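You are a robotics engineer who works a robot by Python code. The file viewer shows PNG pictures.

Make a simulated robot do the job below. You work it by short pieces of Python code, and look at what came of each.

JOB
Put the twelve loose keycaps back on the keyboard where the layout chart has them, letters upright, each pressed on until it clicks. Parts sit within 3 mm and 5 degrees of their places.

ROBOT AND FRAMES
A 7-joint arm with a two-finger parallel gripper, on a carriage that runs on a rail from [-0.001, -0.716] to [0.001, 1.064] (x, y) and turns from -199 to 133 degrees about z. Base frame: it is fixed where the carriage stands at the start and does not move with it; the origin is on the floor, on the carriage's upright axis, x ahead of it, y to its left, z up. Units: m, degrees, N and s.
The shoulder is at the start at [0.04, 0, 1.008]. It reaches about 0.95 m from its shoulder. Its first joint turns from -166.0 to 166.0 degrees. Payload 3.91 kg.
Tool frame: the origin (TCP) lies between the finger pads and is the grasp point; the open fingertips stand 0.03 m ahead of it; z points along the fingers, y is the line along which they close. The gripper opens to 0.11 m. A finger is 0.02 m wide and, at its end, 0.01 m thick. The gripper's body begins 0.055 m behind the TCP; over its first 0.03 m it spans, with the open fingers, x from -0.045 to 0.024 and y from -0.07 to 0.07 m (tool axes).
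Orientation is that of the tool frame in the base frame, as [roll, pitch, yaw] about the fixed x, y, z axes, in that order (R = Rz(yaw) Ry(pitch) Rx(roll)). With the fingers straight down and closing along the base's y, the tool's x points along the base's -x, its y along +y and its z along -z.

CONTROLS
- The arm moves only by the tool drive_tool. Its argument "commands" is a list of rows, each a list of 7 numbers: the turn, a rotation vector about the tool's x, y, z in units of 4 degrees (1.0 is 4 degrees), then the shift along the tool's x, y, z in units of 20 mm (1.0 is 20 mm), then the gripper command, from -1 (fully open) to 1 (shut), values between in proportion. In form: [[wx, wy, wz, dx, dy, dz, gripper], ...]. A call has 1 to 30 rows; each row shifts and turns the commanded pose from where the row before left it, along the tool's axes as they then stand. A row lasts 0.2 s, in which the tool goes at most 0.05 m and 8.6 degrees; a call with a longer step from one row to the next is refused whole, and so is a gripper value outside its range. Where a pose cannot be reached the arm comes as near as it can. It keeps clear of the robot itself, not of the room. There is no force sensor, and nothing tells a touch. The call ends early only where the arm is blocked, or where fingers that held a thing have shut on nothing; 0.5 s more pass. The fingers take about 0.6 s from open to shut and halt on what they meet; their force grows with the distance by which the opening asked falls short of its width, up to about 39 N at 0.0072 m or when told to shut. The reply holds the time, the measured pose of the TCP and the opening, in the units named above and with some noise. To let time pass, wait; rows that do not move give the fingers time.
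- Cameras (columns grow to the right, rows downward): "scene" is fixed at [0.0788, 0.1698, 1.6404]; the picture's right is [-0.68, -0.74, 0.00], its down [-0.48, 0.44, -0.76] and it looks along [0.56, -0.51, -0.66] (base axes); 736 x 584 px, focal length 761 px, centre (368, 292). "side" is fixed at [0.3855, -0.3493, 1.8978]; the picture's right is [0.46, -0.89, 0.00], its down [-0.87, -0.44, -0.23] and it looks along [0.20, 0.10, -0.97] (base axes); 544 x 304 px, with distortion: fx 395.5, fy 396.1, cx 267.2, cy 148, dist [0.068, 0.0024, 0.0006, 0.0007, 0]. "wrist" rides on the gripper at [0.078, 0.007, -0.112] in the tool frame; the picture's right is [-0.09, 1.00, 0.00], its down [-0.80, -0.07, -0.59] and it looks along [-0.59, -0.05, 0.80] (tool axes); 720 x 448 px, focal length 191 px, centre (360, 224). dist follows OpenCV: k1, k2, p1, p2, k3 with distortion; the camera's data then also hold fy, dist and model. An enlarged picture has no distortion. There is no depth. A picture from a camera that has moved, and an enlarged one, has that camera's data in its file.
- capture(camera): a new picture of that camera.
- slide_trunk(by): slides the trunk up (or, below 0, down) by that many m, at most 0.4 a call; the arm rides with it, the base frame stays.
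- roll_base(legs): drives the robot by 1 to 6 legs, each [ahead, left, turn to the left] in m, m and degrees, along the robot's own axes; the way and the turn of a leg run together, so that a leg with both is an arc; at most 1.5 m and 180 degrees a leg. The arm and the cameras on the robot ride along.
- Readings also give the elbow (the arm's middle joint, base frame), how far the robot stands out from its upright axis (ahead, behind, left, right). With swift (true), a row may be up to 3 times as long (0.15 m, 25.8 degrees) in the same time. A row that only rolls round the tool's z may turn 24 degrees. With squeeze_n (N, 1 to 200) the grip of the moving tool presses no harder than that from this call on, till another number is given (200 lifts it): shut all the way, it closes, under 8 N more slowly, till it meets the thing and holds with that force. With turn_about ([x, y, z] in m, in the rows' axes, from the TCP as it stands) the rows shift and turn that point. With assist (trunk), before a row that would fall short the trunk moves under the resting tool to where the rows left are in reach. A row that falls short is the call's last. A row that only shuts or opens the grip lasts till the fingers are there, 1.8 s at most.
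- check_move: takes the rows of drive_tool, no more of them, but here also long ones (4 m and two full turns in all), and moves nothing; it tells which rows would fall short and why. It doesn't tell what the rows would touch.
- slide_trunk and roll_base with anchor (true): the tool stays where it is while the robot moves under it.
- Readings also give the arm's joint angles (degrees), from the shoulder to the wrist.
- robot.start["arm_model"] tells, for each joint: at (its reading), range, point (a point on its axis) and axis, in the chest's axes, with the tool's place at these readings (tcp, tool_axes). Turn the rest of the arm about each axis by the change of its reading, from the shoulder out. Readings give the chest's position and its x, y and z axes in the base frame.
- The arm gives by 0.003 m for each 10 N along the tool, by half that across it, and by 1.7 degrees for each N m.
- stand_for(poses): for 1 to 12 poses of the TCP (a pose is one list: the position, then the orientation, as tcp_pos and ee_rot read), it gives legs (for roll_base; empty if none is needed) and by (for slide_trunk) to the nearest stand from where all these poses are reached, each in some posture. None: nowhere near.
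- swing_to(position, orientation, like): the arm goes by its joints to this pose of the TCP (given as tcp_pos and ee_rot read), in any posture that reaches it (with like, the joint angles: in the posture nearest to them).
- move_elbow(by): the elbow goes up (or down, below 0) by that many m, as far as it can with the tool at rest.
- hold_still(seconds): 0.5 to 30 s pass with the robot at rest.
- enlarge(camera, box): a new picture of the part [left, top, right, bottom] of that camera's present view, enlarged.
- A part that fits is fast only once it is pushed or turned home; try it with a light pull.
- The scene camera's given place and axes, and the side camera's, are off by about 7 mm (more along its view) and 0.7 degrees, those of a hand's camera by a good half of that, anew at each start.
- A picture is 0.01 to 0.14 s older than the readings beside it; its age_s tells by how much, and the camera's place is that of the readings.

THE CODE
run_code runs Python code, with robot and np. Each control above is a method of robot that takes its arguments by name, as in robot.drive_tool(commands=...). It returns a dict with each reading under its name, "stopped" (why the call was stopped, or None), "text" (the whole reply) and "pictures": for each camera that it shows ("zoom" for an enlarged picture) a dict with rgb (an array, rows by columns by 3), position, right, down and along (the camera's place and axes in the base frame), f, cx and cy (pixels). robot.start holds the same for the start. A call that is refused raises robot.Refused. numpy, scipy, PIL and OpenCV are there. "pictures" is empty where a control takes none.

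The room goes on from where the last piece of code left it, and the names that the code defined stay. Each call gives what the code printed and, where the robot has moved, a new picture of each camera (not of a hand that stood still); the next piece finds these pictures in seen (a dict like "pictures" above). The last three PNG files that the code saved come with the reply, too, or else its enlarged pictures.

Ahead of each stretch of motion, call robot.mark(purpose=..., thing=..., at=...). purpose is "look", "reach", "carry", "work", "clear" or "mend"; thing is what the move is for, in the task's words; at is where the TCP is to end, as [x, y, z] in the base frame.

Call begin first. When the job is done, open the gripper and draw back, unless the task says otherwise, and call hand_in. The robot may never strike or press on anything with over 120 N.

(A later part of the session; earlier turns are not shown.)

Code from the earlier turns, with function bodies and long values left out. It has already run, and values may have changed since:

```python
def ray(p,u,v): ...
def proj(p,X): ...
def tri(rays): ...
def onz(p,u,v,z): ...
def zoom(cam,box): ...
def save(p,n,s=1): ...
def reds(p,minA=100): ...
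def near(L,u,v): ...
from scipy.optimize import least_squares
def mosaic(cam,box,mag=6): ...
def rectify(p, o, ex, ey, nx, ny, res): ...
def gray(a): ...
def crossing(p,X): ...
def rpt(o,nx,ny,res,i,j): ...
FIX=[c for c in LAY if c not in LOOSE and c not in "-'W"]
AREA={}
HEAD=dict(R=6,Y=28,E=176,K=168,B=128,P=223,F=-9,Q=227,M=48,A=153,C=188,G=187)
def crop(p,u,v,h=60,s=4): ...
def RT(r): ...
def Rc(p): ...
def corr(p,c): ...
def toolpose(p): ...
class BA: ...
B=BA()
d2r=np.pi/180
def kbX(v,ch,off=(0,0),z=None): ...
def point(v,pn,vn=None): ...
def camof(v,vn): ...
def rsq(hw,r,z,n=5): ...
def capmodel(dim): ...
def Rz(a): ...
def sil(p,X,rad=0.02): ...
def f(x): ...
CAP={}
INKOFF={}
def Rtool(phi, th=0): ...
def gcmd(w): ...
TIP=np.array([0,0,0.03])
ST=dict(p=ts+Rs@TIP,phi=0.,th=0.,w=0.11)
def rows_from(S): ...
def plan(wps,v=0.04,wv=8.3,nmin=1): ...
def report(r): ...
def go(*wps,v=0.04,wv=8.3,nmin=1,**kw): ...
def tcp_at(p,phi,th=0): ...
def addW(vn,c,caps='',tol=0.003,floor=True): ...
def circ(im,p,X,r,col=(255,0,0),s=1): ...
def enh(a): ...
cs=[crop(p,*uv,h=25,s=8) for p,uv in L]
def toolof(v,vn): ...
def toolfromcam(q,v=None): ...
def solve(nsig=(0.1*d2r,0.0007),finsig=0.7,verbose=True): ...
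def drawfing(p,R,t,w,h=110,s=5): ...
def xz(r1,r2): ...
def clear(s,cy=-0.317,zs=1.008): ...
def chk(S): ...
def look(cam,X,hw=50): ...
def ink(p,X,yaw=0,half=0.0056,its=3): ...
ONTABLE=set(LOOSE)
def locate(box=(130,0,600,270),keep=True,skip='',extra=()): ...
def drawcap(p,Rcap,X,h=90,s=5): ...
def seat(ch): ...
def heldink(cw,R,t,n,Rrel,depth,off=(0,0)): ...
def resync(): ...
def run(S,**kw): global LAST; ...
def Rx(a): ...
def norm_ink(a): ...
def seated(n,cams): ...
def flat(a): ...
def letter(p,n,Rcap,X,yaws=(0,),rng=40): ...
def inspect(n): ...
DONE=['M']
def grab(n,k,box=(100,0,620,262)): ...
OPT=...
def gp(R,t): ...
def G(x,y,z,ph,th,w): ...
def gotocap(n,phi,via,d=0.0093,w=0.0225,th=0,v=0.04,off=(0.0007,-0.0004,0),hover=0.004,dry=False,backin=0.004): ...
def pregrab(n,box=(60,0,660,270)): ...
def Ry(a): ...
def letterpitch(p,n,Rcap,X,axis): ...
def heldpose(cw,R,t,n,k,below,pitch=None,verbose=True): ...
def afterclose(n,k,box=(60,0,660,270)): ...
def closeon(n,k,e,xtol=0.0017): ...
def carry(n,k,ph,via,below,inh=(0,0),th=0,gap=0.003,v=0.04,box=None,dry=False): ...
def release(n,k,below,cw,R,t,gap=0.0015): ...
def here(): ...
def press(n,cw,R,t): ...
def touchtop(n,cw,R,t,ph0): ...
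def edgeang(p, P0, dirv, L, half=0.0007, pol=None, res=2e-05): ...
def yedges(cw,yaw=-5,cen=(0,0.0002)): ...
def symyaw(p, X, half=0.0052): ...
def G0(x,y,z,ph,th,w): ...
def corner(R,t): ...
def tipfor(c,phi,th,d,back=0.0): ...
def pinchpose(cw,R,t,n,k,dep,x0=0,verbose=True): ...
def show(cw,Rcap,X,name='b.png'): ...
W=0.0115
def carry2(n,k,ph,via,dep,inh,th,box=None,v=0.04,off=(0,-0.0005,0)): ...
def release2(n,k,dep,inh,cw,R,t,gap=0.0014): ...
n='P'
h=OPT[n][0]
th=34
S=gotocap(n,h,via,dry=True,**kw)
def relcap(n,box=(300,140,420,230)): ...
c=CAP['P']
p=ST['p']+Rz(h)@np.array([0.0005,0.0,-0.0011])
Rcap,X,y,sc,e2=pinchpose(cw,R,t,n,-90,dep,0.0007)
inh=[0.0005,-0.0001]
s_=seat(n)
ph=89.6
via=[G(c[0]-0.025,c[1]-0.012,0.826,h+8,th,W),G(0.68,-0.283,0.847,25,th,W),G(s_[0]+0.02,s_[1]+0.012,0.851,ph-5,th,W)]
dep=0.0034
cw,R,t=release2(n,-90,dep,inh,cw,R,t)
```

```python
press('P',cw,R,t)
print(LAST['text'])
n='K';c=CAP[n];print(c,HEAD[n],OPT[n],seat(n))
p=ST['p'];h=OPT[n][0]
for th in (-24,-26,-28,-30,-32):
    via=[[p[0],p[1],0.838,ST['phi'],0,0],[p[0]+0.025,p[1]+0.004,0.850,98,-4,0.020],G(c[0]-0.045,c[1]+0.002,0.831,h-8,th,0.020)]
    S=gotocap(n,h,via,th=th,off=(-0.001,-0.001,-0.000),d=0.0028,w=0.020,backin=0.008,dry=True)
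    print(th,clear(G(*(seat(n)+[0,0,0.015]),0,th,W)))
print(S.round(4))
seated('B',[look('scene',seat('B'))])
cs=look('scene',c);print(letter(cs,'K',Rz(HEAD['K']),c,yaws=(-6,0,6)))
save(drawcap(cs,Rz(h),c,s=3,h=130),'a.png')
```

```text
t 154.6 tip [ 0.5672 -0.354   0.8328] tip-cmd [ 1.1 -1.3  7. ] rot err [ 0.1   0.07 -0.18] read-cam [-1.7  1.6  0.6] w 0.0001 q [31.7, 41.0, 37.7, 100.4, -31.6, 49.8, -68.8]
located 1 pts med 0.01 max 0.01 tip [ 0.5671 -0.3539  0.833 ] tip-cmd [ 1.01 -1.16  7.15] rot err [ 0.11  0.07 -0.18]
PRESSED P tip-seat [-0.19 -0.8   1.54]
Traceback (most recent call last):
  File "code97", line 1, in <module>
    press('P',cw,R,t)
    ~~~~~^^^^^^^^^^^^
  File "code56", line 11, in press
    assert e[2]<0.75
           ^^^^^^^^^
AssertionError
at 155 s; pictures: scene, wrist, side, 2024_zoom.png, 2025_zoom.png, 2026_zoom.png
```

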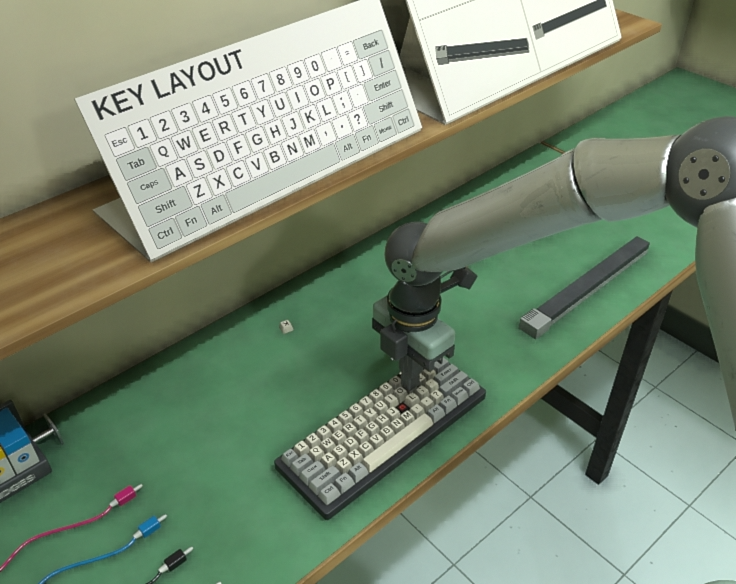

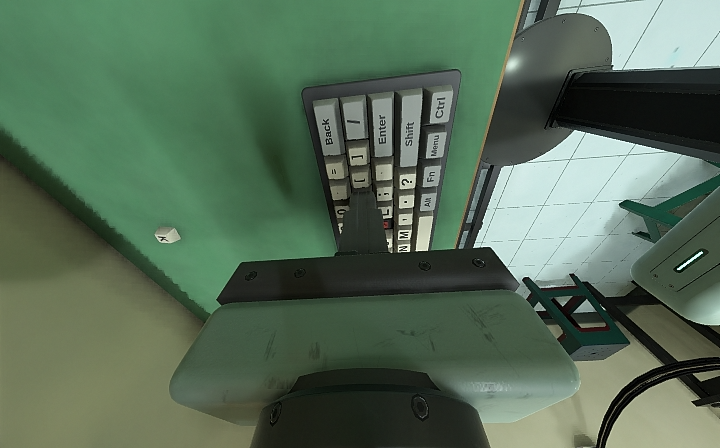

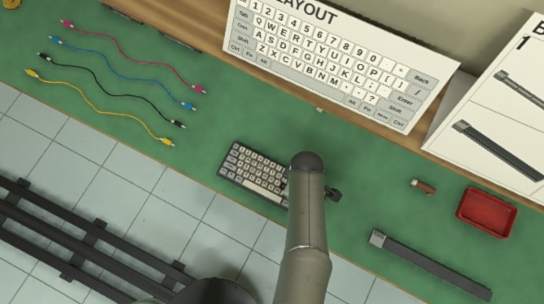

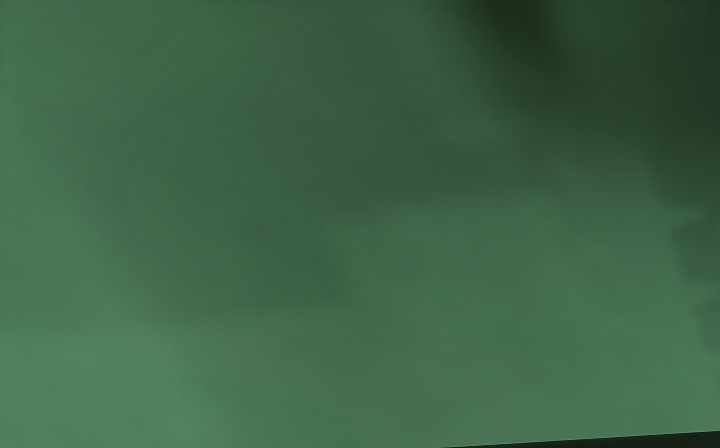

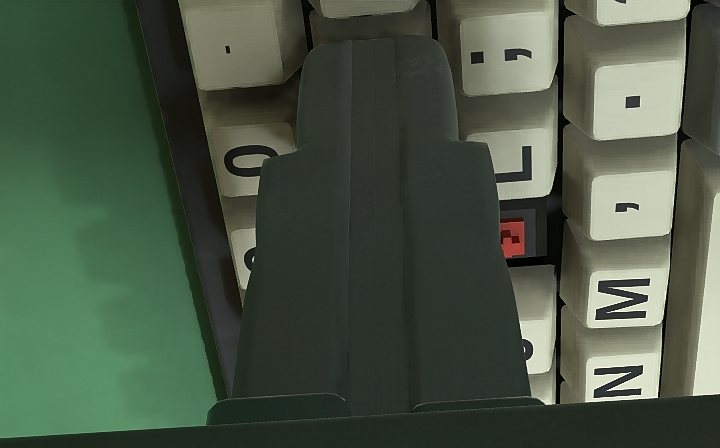

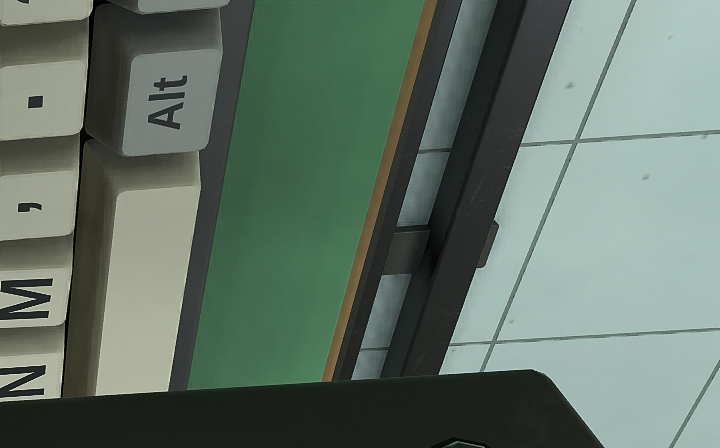

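```python
print(FIX,{k:round(float(AREA[k][0]),1) for k in FIX})
s_=seat('P');cs=look('scene',s_)
pw=mosaic('wrist',(120,100,480,260));c0=corr(pw,B.v['W'])
O=[]
for ch in FIX:
    X=point(B.v,('key',ch))
    if (X-c0['position'])@c0['along']<0.02 or X[1]>-0.28: continue
    try: r=ink(c0,X,0,half=0.006)
    except Exception as ex: r=None
    if r is not None: print(ch,((r[0]-X)*1000).round(2),round(r[1]/AREA[ch][0],2))
save(np.hstack([drawcap(cs,np.eye(3),s_,s=4,h=100),drawcap(c0,np.eye(3),s_,s=4,h=100)]),'a.png')
```

```text
['1', '2', '3', '4', '5', '6', '7', '8', '9', '0', '=', 'T', 'U', 'I', 'O', '[', ']', 'S', 'D', 'H', 'J', 'L', ';', 'Z', 'X', 'V', 'N', ',', '.', '?'] {'1': 18.2, '2': 21.9, '3': 21.4, '4': 21.9, '5': 23.5, '6': 24.1, '7': 16.6, '8': 25.1, '9': 24.3, '0': 23.0, '=': 4.1, 'T': 18.9, 'U': 26.4, 'I': 12.6, 'O': 28.8, '[': 9.3, ']': 9.1, 'S': 25.0, 'D': 31.6, 'H': 29.7, 'J': 18.3, 'L': 17.8, ';': 6.8, 'Z': 23.3, 'X': 24.2, 'V': 22.4, 'N': 31.9, ',': 3.8, '.': 3.2, '?': 15.4}
= [ 0.52 -0.98  0.  ] 1.39
[ [ 0.38 -0.92  0.  ] 1.31
] [ 0.36 -1.02  0.  ] 1.33
; [ 0.49 -0.82  0.  ] 1.34
N [ 0.13 -0.36  0.  ] 1.15
, [ 0.13 -0.64  0.  ] 1.28
. [ 0.14 -0.76  0.  ] 1.28
? [ 0.07 -0.87  0.  ] 1.21
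at 155 s; pictures: a.png
```

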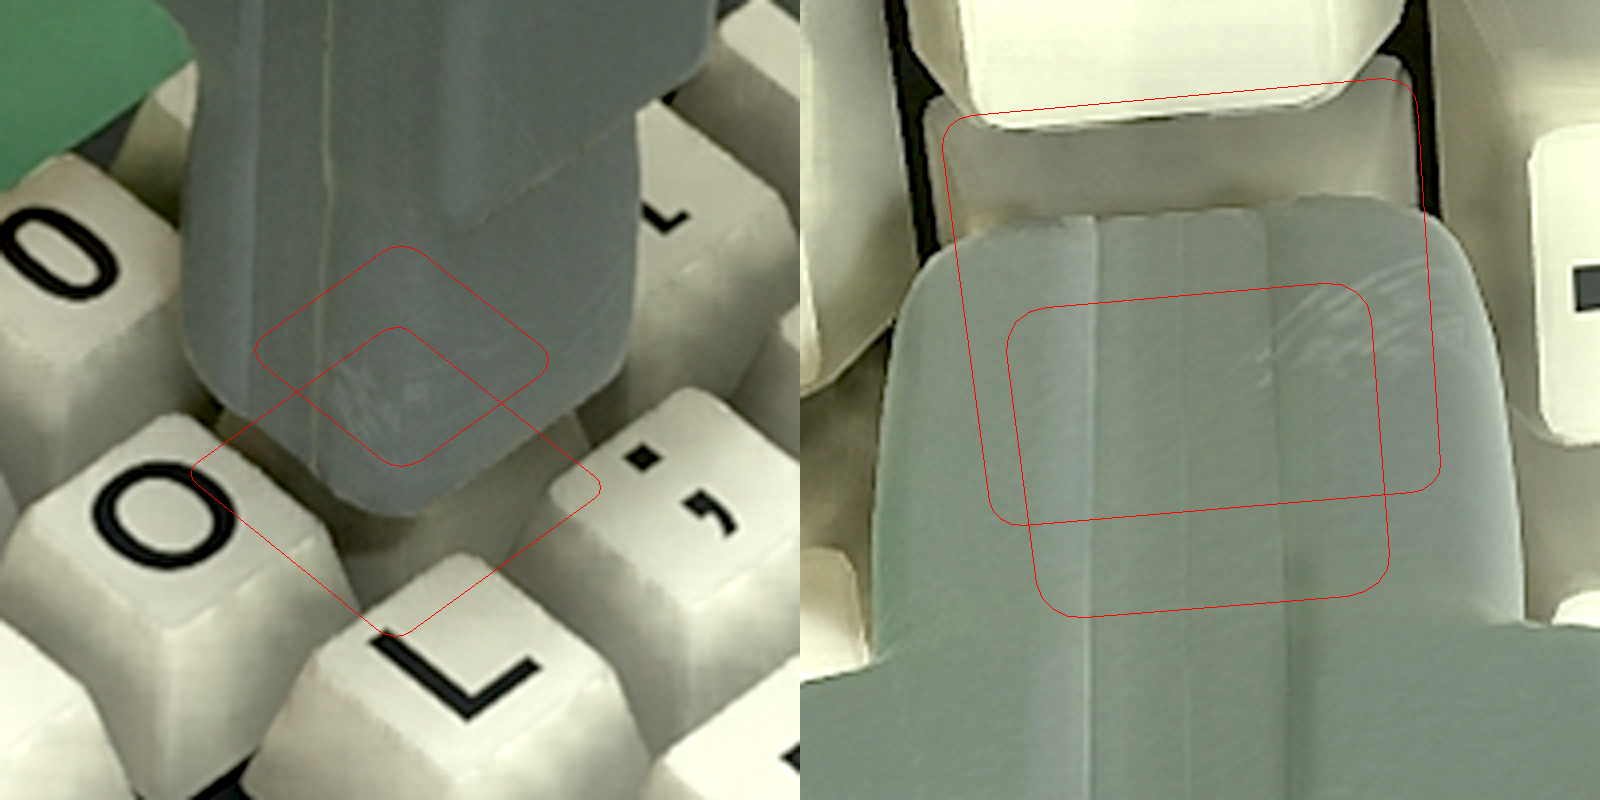

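```python
O=[]
for ch in '=[];N,.?':
    X=point(B.v,('key',ch));r=ink(c0,X,0,half=0.006);O.append((X,proj(c0,r[0])[0]))
XX=np.array([o[0] for o in O]);U=np.array([o[1] for o in O])
f=lambda x:np.r_[(proj(corr(c0,x),XX)-U).ravel()/0.3,x/np.r_[[0.12*d2r]*3,[0.002]*3]]
x=least_squares(f,np.zeros(6),x_scale=.001).x;cw=corr(c0,x);R,t=toolfromcam(cw);print('tip-seat',(t+R@TIP-seat('P'))*1000)
DONE.append('P')
print(LAST['text'])
n='K';c=CAP[n];print(c,HEAD[n],OPT[n],seat(n))
p=ST['p'];h=OPT[n][0]
for th in (-24,-26,-28,-30,-32):
    via=[[p[0],p[1],0.838,ST['phi'],0,0],[p[0]+0.025,p[1]+0.004,0.850,98,-4,0.020],G(c[0]-0.045,c[1]+0.002,0.831,h-8,th,0.020)]
    S=gotocap(n,h,via,th=th,off=(-0.001,-0.001,-0.000),d=0.0028,w=0.020,backin=0.008,dry=True)
    print(th,clear(G(*(seat(n)+[0,0,0.015]),0,th,W)))
print(S.round(4))
seated('B',[look('scene',seat('B'))])
cs=look('scene',c);print(letter(cs,'K',Rz(HEAD['K']),c,yaws=(-6,0,6)))
save(drawcap(cs,Rz(h),c,s=3,h=130),'a.png')
```

```text
tip-seat [-0.4732  0.3671  0.4211]
clock: 154.6
tcp_pos: [0.5655, -0.3525, 0.8634]
ee_rot: [179.9, 0.1, -90.6]
gripper_width: 0.0001
joint angles: [31.7, 41.0, 37.7, 100.4, -31.6, 49.8, -68.8]
elbow: [0.2847, -0.4388, 1.2746]
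joints allow a turn about the tool's z of: [310.0, -120.0]
trunk travel left (down, up): [-0.454, 0.136]
robot x, y, heading: [0.0014, -0.3201, 0.2]
stands out: [0.623, 0.209, 1.592, 0.61]
chest position: [-0.0016, -0.318, 1.0095]
chest axes: [[1.0, 0.0045, 0.0007], [-0.0045, 1.0, 0.0], [-0.0007, 0.0, 1.0]]
[ 0.8035 -0.3125  0.809 ] 167.46930948381234 (np.float64(167.46930948381234), -1) [ 0.5484 -0.3199  0.8315]
{'n': 15, 'reach': np.float64(0.68), 'shelf': np.float64(0.0028), 'wall': np.float64(0.0259)} every row is in reach
-24 {'reach': np.float64(0.5965578020246475), 'shelf': np.float64(0.02218342276354443), 'wall': np.float64(0.2141981431465776)}
{'n': 15, 'reach': np.float64(0.672), 'shelf': np.float64(0.0088), 'wall': np.float64(0.0316)} every row is in reach
-26 {'reach': np.float64(0.6038146763544681), 'shelf': np.float64(0.017927688591728143), 'wall': np.float64(0.20661652066052305)}
{'n': 15, 'reach': np.float64(0.665), 'shelf': np.float64(0.0147), 'wall': np.float64(0.0374)} every row is in reach
-28 {'reach': np.float64(0.6109596867644183), 'shelf': np.float64(0.014853424222465113), 'wall': np.float64(0.19914945836686948)}
{'n': 15, 'reach': np.float64(0.658), 'shelf': np.float64(0.0205), 'wall': np.float64(0.0433)} every row is in reach
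-30 {'reach': np.float64(0.6179881575252305), 'shelf': np.float64(0.013169950350539993), 'wall': np.float64(0.19180605373080906)}
{'n': 15, 'reach': np.float64(0.651), 'shelf': np.float64(0.0267), 'wall': np.float64(0.0492)} every row is in reach
-32 {'reach': np.float64(0.6248956006703861), 'shelf': np.float64(0.011840527102929453), 'wall': np.float64(0.18459525355972572)}
[[  0.5661  -0.3527   0.8375  89.6      0.       0.    ]
 [  0.5749  -0.3513   0.8464  92.5274  -1.4019   0.02  ]
 [  0.5967  -0.3477   0.85    99.9278  -4.9281   0.02  ]
 [  0.6142  -0.3441   0.8498 106.2575  -8.2791   0.02  ]
 [  0.6308  -0.3402   0.8494 112.5998 -11.964    0.02  ]
 [  0.6469  -0.336    0.8487 118.9515 -15.802    0.02  ]
 [  0.663   -0.3318   0.8477 125.3095 -19.6123   0.02  ]
 [  0.6795  -0.3276   0.8464 131.6705 -23.2139   0.02  ]
 [  0.6967  -0.3236   0.8448 138.0314 -26.4261   0.02  ]
 [  0.7152  -0.32     0.8428 144.3889 -29.0681   0.02  ]
 [  0.7353  -0.3168   0.8404 150.7399 -30.9588   0.02  ]
 [  0.7575  -0.3143   0.8375 157.0812 -31.9176   0.02  ]
 [  0.7853  -0.3123   0.8296 164.3911 -32.       0.02  ]
 [  0.8055  -0.3117   0.8179 167.4693 -32.       0.02  ]
 [  0.8128  -0.3134   0.8115 167.4693 -32.       0.02  ]]
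  B scene [0.12 0.06] yaw -0.6 score 0.99
(array([ 0.8035, -0.3126,  0.809 ]), np.float64(-0.03759796371741686), np.float32(0.9965907))
at 155 s; pictures: scene, wrist, side, a.png
```

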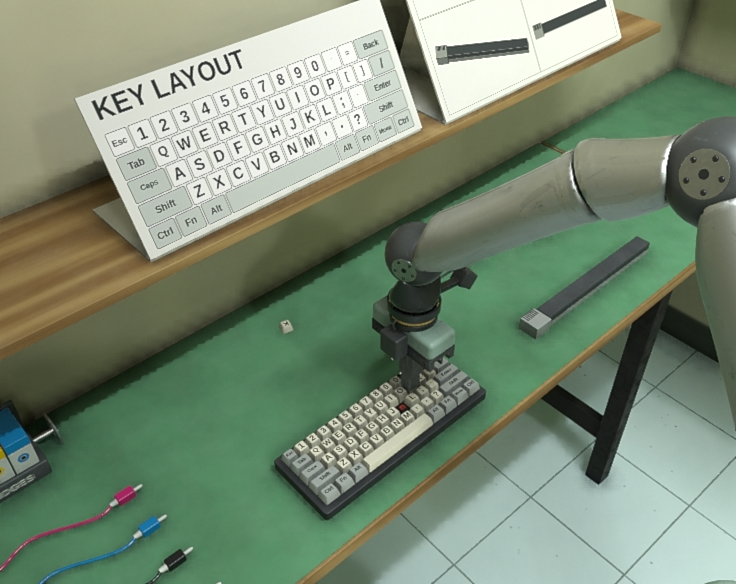

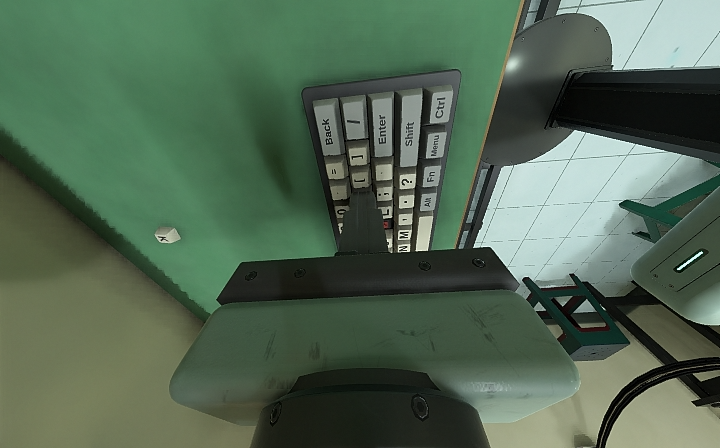

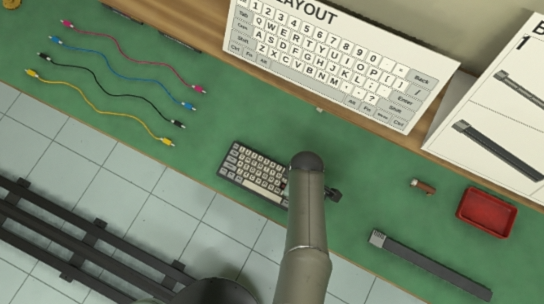

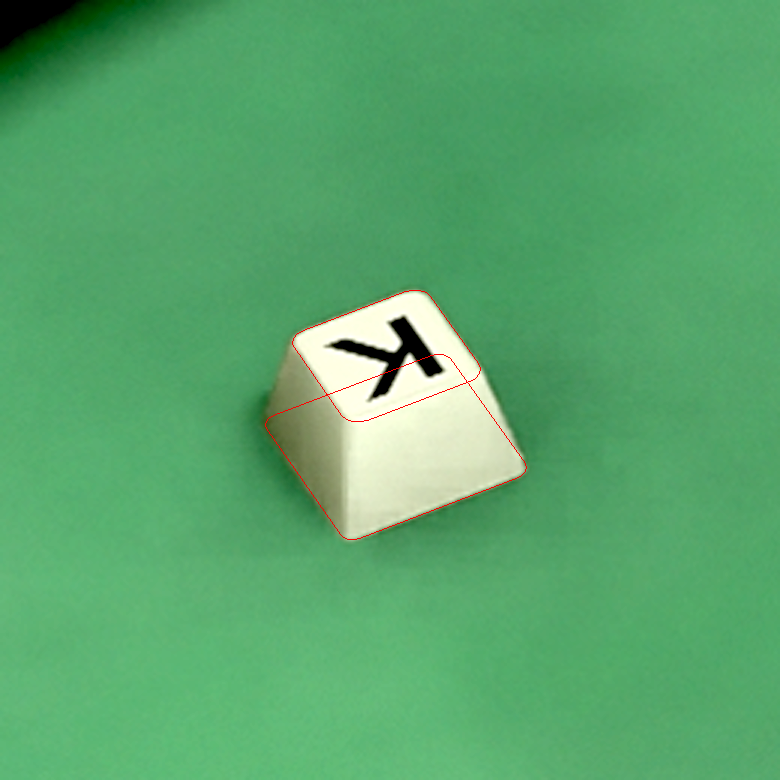

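```python
th=-29
via=[[p[0],p[1],0.838,ST['phi'],0,0],[p[0]+0.025,p[1]+0.004,0.850,98,-4,0.020],G(c[0]-0.045,c[1]+0.002,0.830,h-8,th,0.020)]
kw=dict(th=th,off=(-0.0005,-0.0008,0.0),d=0.0028,w=0.020,backin=0.008)
S=gotocap(n,h,via,dry=True,**kw)
s_=seat(n)
back=[G(0.775,-0.313,0.824,163,th,W),G(0.67,-0.316,0.845,120,th,W),G(0.595,-0.318,0.848,72,th,W),G(0.553,-0.3198,0.847,20,th,W),G(s_[0],s_[1],0.844,0,th,W),G(s_[0],s_[1],0.833,0,th,W)]
print([round(clear(b)['shelf'],4) for b in back])
tx=robot.check_move(commands=rows_from(np.vstack([S,back,np.r_[s_,0,0,0]])))['text'];print(tx)
assert 'every row' in tx and min(clear(b)['shelf'] for b in back)>0.011
gotocap(n,h,via,**kw)
e=pregrab(n,box=(120,100,600,300))
```

```text
{'n': 15, 'reach': np.float64(0.661), 'shelf': np.float64(0.0178), 'wall': np.float64(0.0408)} every row is in reach
[np.float64(0.0189), np.float64(0.0421), np.float64(0.032), np.float64(0.0145), np.float64(0.0158), np.float64(0.0242)]
every row is in reach
{'n': 15, 'reach': np.float64(0.661), 'shelf': np.float64(0.0178), 'wall': np.float64(0.0408)} every row is in reach
t 158.1 tip [ 0.8121 -0.3151  0.8125] tip-cmd [-0.4 -1.5  1.5] rot err [-0.08  0.1  -0.03] read-cam [-1.   1.7  1.4] w 0.0199 q [18.0, 63.4, 40.1, 66.2, -65.0, 42.3, -128.6]
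located 1 pts med 0.02 max 0.02 tip [ 0.8113 -0.3145  0.8126] tip-cmd [-1.19 -0.85  1.56] rot err [-0.06  0.14 -0.03]
cap-grip [-0.67 -0.2   1.22]
  P scene [-0.03 -0.31] yaw -0.8 score 0.99
at 158 s; pictures: scene, wrist, side, a.png
```

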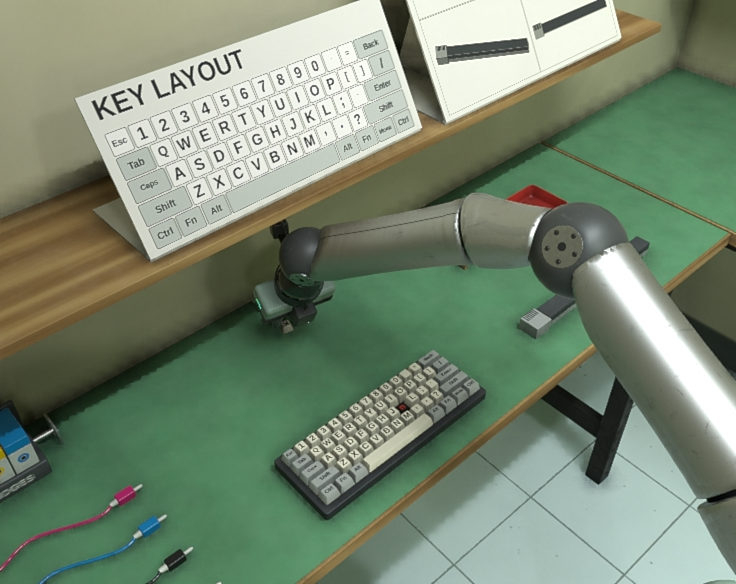

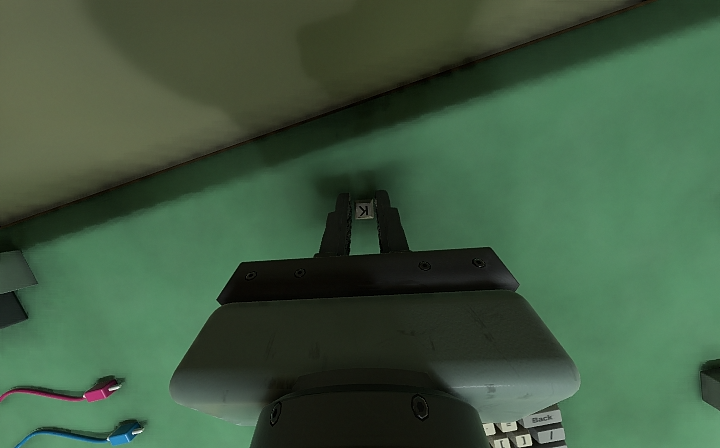

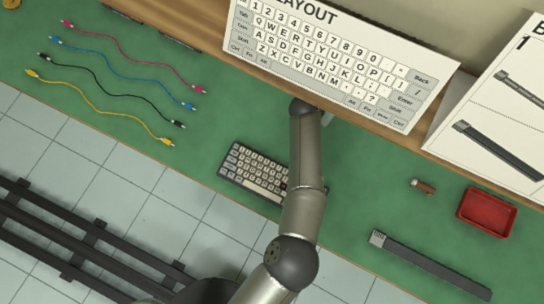

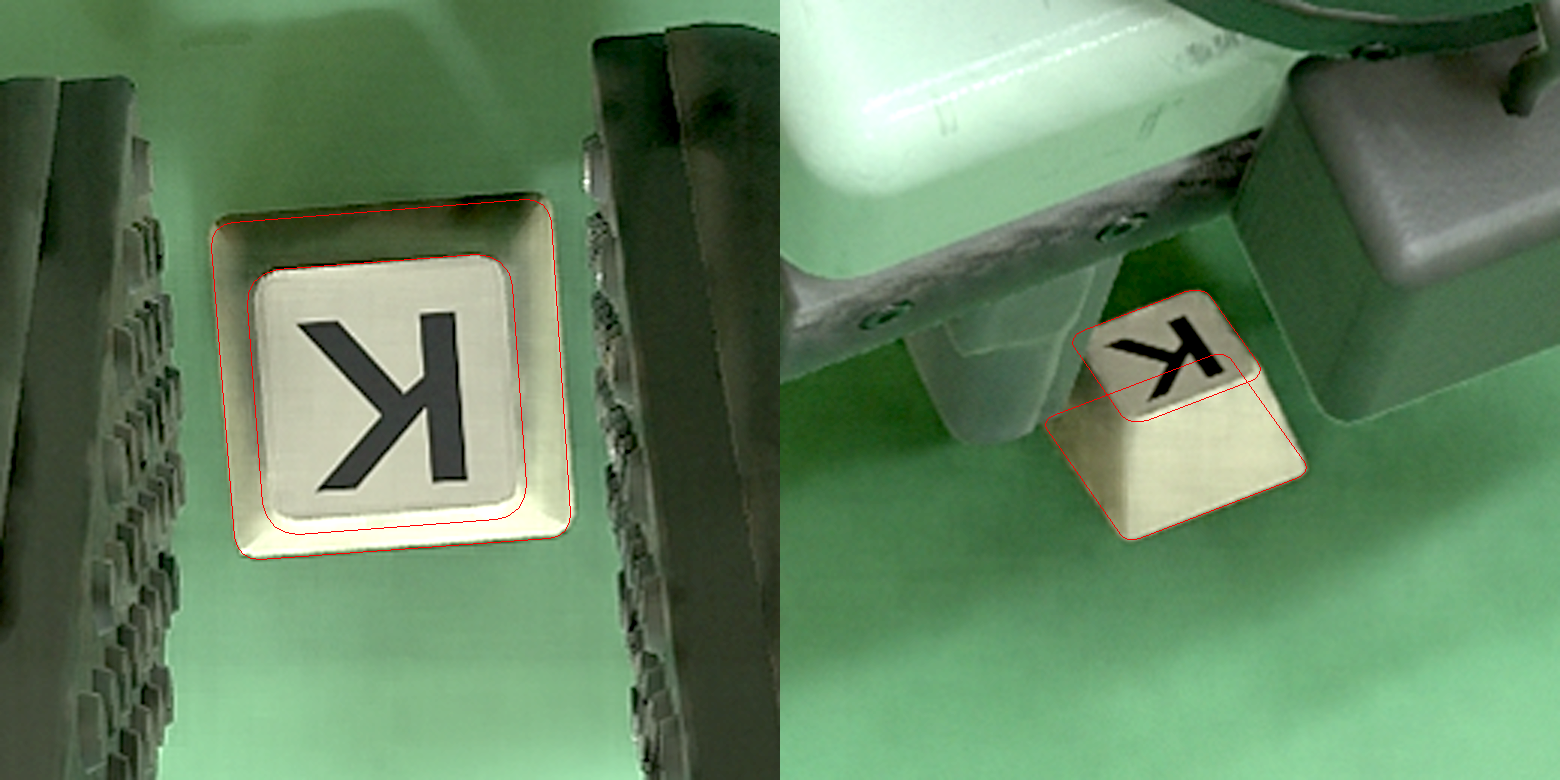

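```python
def locK(usecap=True):
    pw=mosaic('wrist',(320,170,560,448));c0=corr(pw,B.v['W']);O=[]
    for pn,hh in [(('key',ch),0) for ch in '=[]']+([(('cap','K'),HEAD['K'])] if usecap else []):
        X=point(B.v,pn);r=ink(c0,X,hh,half=0.0056)
        if r is not None and np.linalg.norm(r[0]-X)<0.004: O.append((X,proj(c0,r[0])[0]));print(pn,((r[0]-X)*1000).round(2))
    XX=np.array([o[0] for o in O]);U=np.array([o[1] for o in O])
    f=lambda x:np.r_[(proj(corr(c0,x),XX)-U).ravel()/0.4,x/np.r_[[0.1*d2r]*3,[0.0007]*3]]
    x=least_squares(f,np.zeros(6),x_scale=.001).x;cw=corr(c0,x);R,t=toolfromcam(cw);e=Rz(h).T@(c-gp(R,t));print('cap-grip',e*1000)
    return e,cw,R,t
e,cw,R,t=locK()
assert 0.0003<e[2]<0.0025
p=ST['p']+Rz(h)@np.array([0,e[1],e[2]-0.0031])
run([np.r_[p,h,th,0.020]])
e,cw,R,t=locK()
save(np.hstack([drawcap(cw,Rz(h),c,s=3,h=130),drawcap(look('scene',c),Rz(h),c,s=3,h=130)]),'a.png')
```

```text
('key', '=') [ 0.27 -0.76  0.  ]
('key', ']') [ 0.19 -0.74  0.  ]
('cap', 'K') [ 0.81 -0.64  0.  ]
cap-grip [-0.7018 -0.1816  1.6492]
t 158.6 tip [ 0.8133 -0.3147  0.812 ] tip-cmd [ 0.8 -1.2  2.4] rot err [-0.    0.1  -0.07] read-cam [-1.5  0.3  1.1] w 0.0199 q [17.9, 63.5, 40.0, 66.1, -65.0, 42.3, -128.5]
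('key', '=') [ 0.44 -1.12  0.  ]
('cap', 'K') [ 1.54 -0.78  0.  ]
cap-grip [-0.3975  0.4947  2.6276]
at 159 s; pictures: scene, wrist, side, a.png
```

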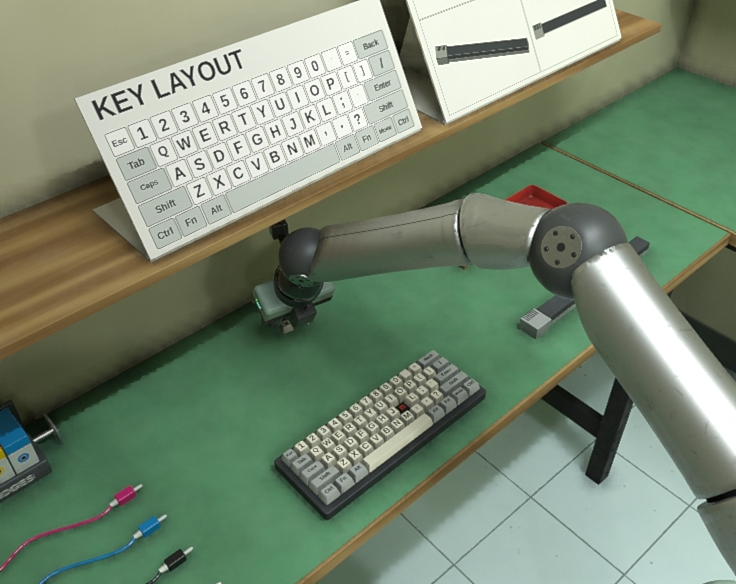

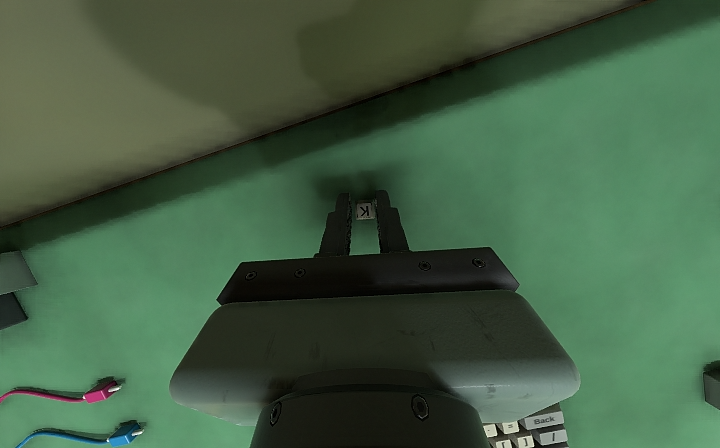

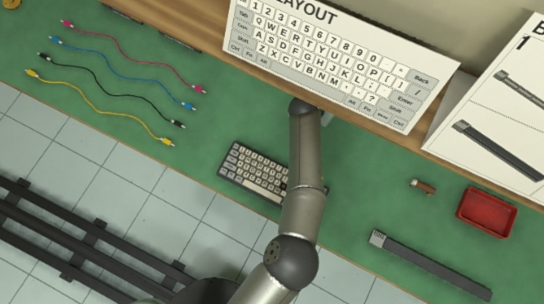

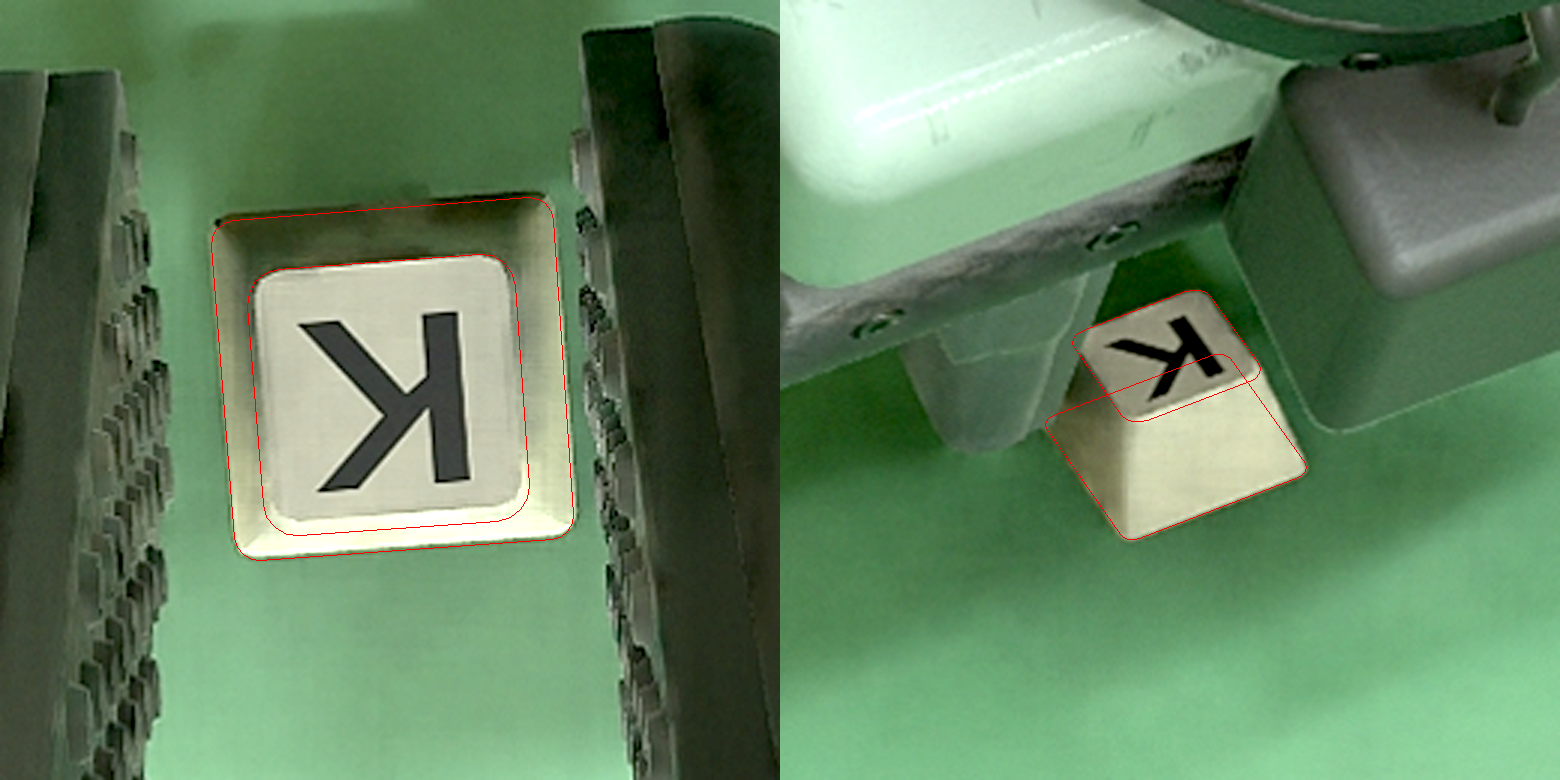

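```python
p=ST['p']+Rz(h)@np.array([0,0.0004,-0.0005])
run([np.r_[p,h,th,0.020]])
e,cw,R,t=locK()
assert abs(e[1])<0.0006
ONTABLE.discard('K')
run([np.r_[p,h,th,W]])
cw=corr(mosaic('wrist',(300,160,420,250)),B.v['W']);R,t=toolfromcam(cw)
dep=e[2]+0.0003
Rcap,X,y,sc,e2=pinchpose(cw,R,t,n,0,dep,e[0]);print((X-c)*1000)
show(cw,Rcap,X)
```

```text
t 159.1 tip [ 0.8129 -0.314   0.8114] tip-cmd [ 0.4 -0.2  2.3] rot err [ 0.03  0.06 -0.22] read-cam [-1.8 -0.5 -0.8] w 0.0199 q [17.8, 63.6, 40.0, 66.1, -65.1, 42.2, -128.4]
('key', '=') [-0.63  0.06  0.  ]
('cap', 'K') [1.01 0.08 0.  ]
cap-grip [-0.2987  0.3626  3.3939]
t 159.7 tip [ 0.8128 -0.3139  0.8114] tip-cmd [ 0.3 -0.   2.3] rot err [ 0.04  0.06 -0.21] read-cam [-1.8 -0.6 -0.7] w 0.0137 q [17.8, 63.6, 40.0, 66.1, -65.1, 42.2, -128.4]
pinched: top centre in hand [-0.23 -0.07  3.69] yaw -0.22 score 0.99 pitch -6.0
[0.9841 0.6035 1.2112]
at 160 s; pictures: scene, wrist, side, b.png
```

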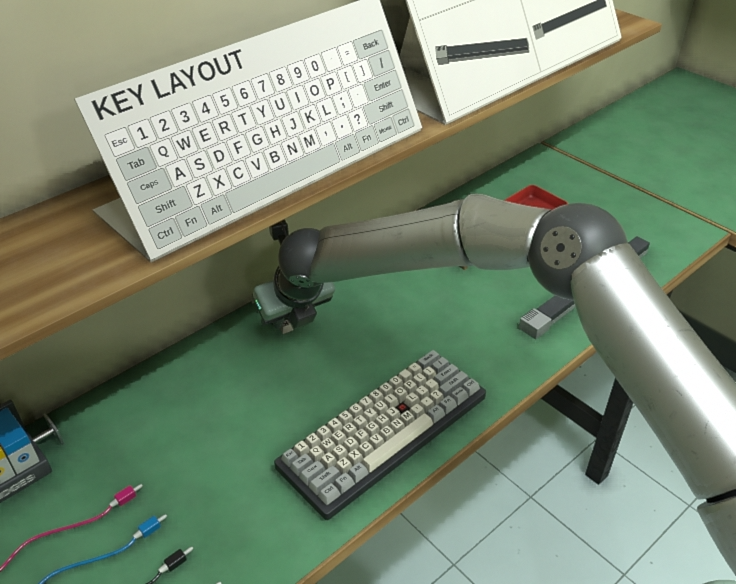

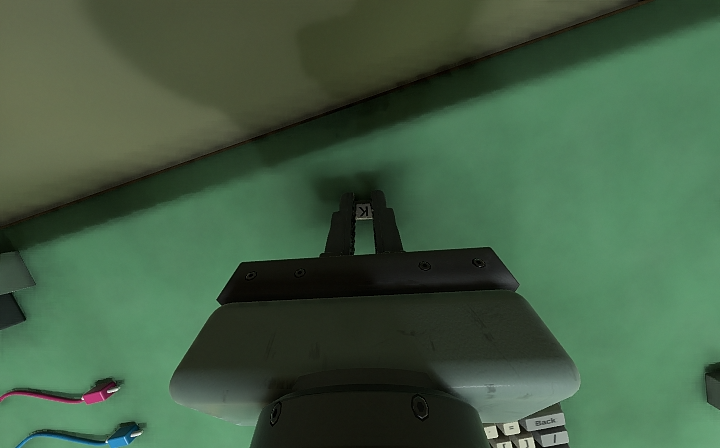

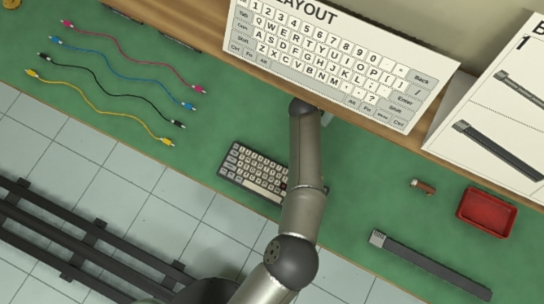

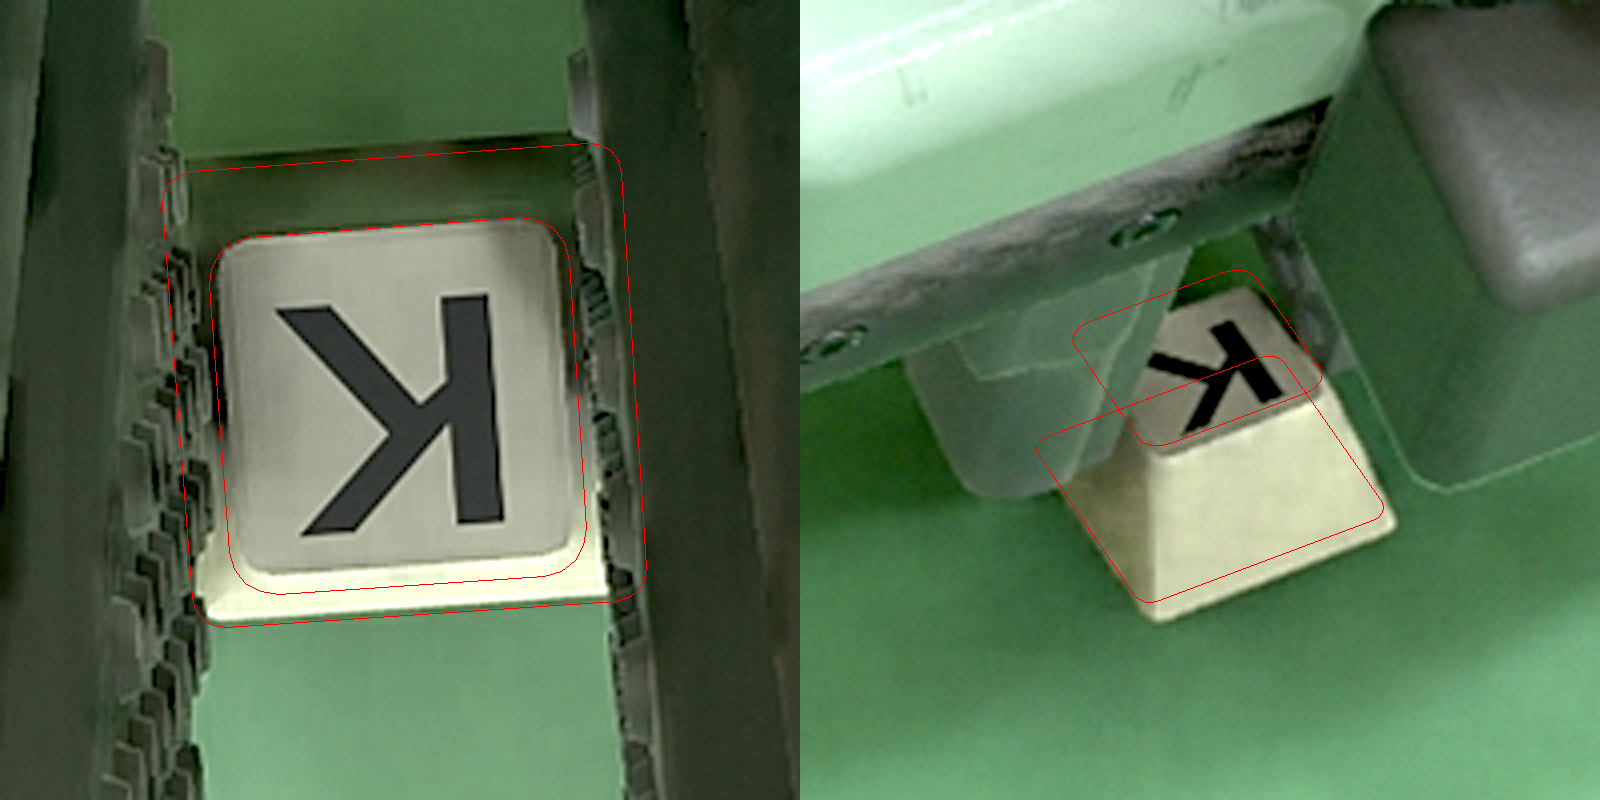

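```python
dep=0.0034;inh=[-0.0002,-0.0001];s_=seat(n);ph=0.1
via=[G(0.775,-0.313,0.824,163,th,W),G(0.67,-0.316,0.845,120,th,W),G(0.592,-0.318,0.847,72,th,W),G(0.552,-0.3198,0.8465,22,th,W)]
print(chk(plan(via)))
cw,R,t=carry2(n,0,ph,via,dep,inh,th,off=(-0.0003,-0.0003,0),box=(180,100,600,260))
```

```text
{'n': 22, 'reach': np.float64(0.651), 'shelf': np.float64(0.0164), 'wall': np.float64(0.0512)}
{'n': 30, 'reach': np.float64(0.653), 'shelf': np.float64(0.0139), 'wall': np.float64(0.0494)} every row is in reach
t 166.0 tip [ 0.5387 -0.3204  0.8404] tip-cmd [-1.4 -0.9  0. ] rot err [0.12 0.26 0.05] read-cam [2.  1.5 2.2] w 0.0137 q [10.4, 48.7, 15.8, 79.8, -10.0, 82.4, 7.4]
located 17 pts med 0.12 max 0.24 tip [ 0.5414 -0.3198  0.841 ] tip-cmd [ 1.32 -0.27  0.7 ] rot err [ 0.11  0.24 -0.05]
pinched: top centre in hand [-0.12  0.03  3.4 ] yaw -0.34 score 0.99 pitch -6.0
top-seat [1.6983 0.1502 8.06  ] world yaw [ 0.11  0.24 -0.29]
at 166 s; pictures: scene, wrist, side, b.png
```

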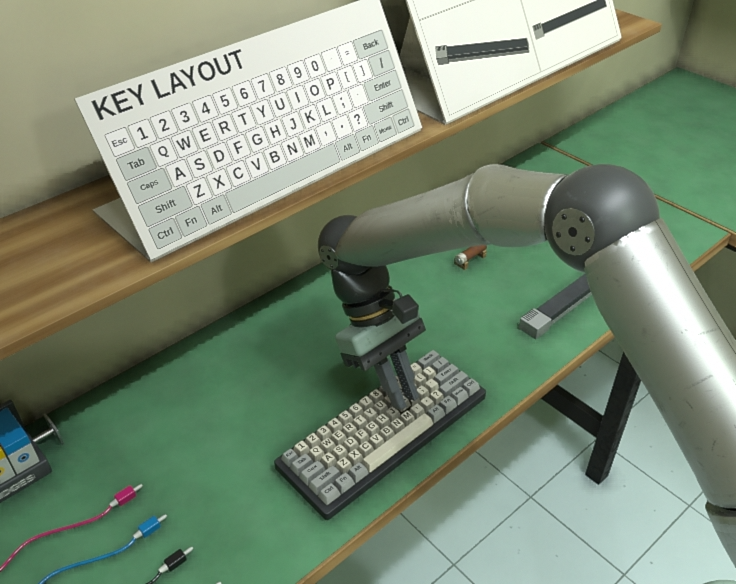

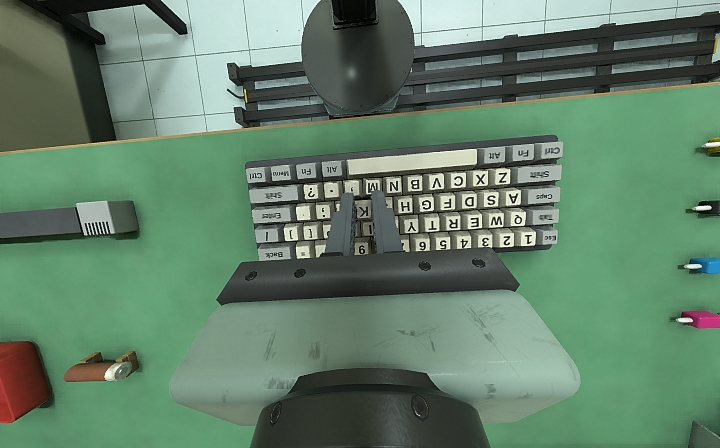

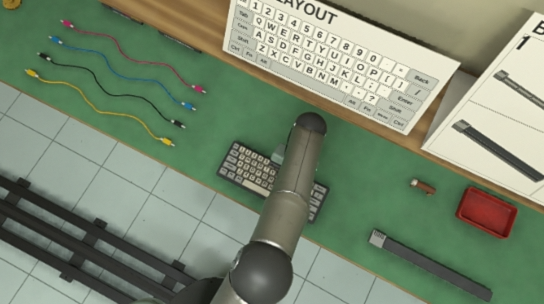

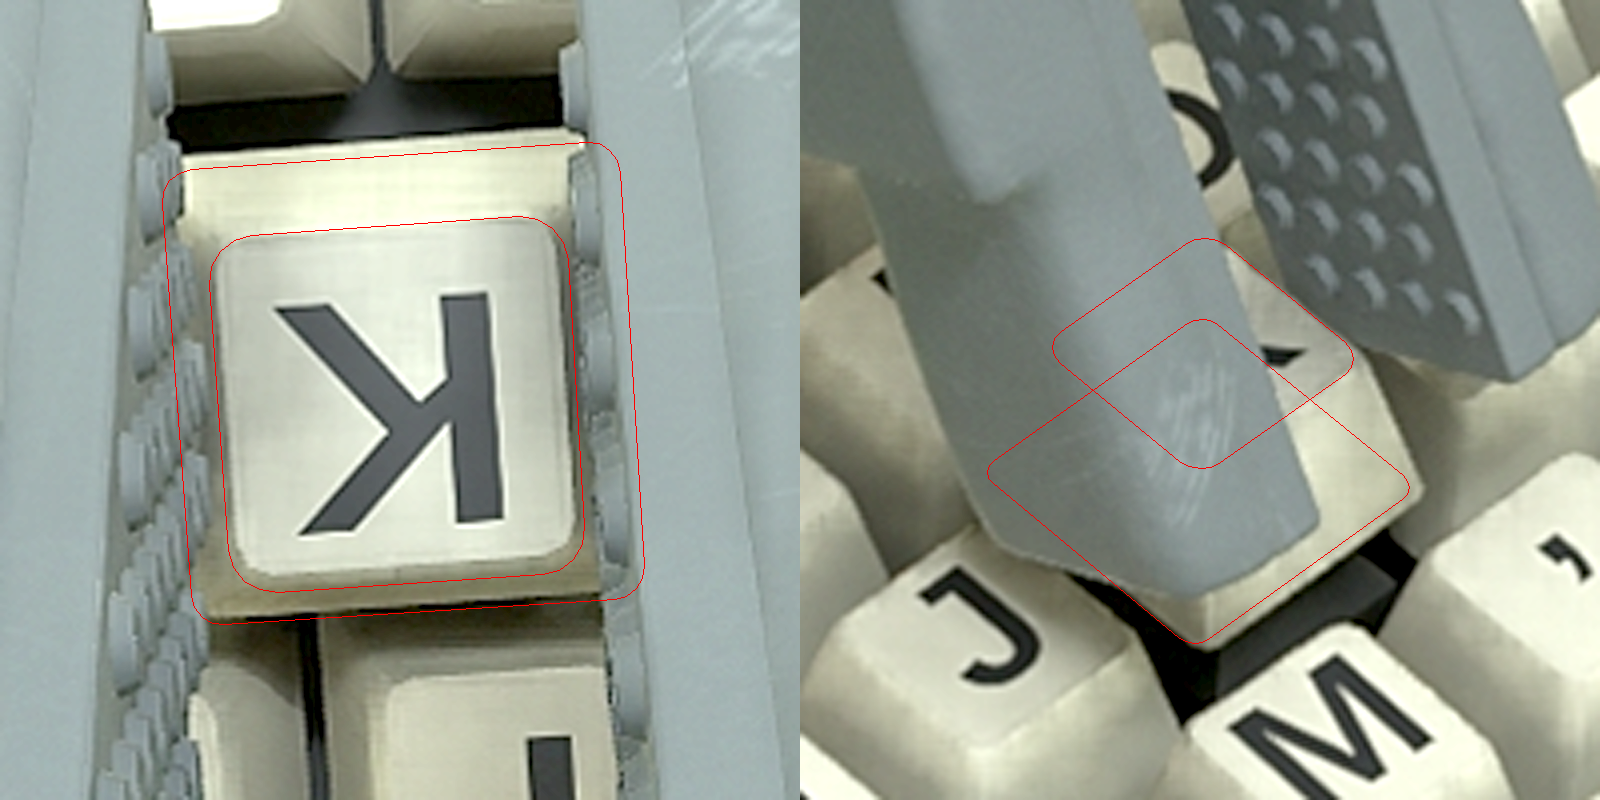

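```python
INKOFF['K']=INKOFF['K']+np.array([0.0003,0,0]);KBOX=(240,140,600,260)
cw,R,t=release2(n,0,dep,inh,cw,R,t)
for ch in 'MCGEAQYFRBP': seated(ch,[cw])
```

```text
corr [-1.4  -0.15 -3.26]
t 166.7 tip [ 0.5382 -0.3188  0.839 ] tip-cmd [-0.5  0.8  2. ] rot err [ 0.23  0.28 -0.05] read-cam [ 1.5 -0.6  0.7] w 0.0193 q [10.4, 48.7, 15.8, 80.2, -10.1, 82.0, 7.4]
located 12 pts med 0.08 max 0.26 tip [ 0.5398 -0.3192  0.8385] tip-cmd [1.13 0.39 1.49] rot err [0.11 0.26 0.03]
  K wrist [ 0.52 -0.04] yaw -0.0 score 0.99
  K scene [-1.28 -2.71] yaw 7.2 score 0.31
  M wrist [-0.09  0.19] yaw -2.7 score 0.82
  C wrist [ 0.27 -0.05] yaw -0.8 score 0.99
  G wrist [0.33 0.04] yaw 1.5 score 0.99
  E wrist [0.36 0.02] yaw 1.4 score 0.98
  A wrist [0.2  0.18] yaw 1.0 score 0.99
  Q wrist [ 0.22 -0.12] yaw -2.2 score 0.98
  Y wrist [-0.06  0.19] yaw -0.2 score 0.98
  F wrist [-0.18  0.02] yaw -0.7 score 0.99
  R wrist [-0.18  0.07] yaw -1.0 score 0.97
  B wrist [0.28 0.21] yaw -0.7 score 0.99
  P wrist [ 0.51 -4.1 ] yaw -8.5 score 0.17
at 167 s; pictures: scene, wrist, side, a.png
```

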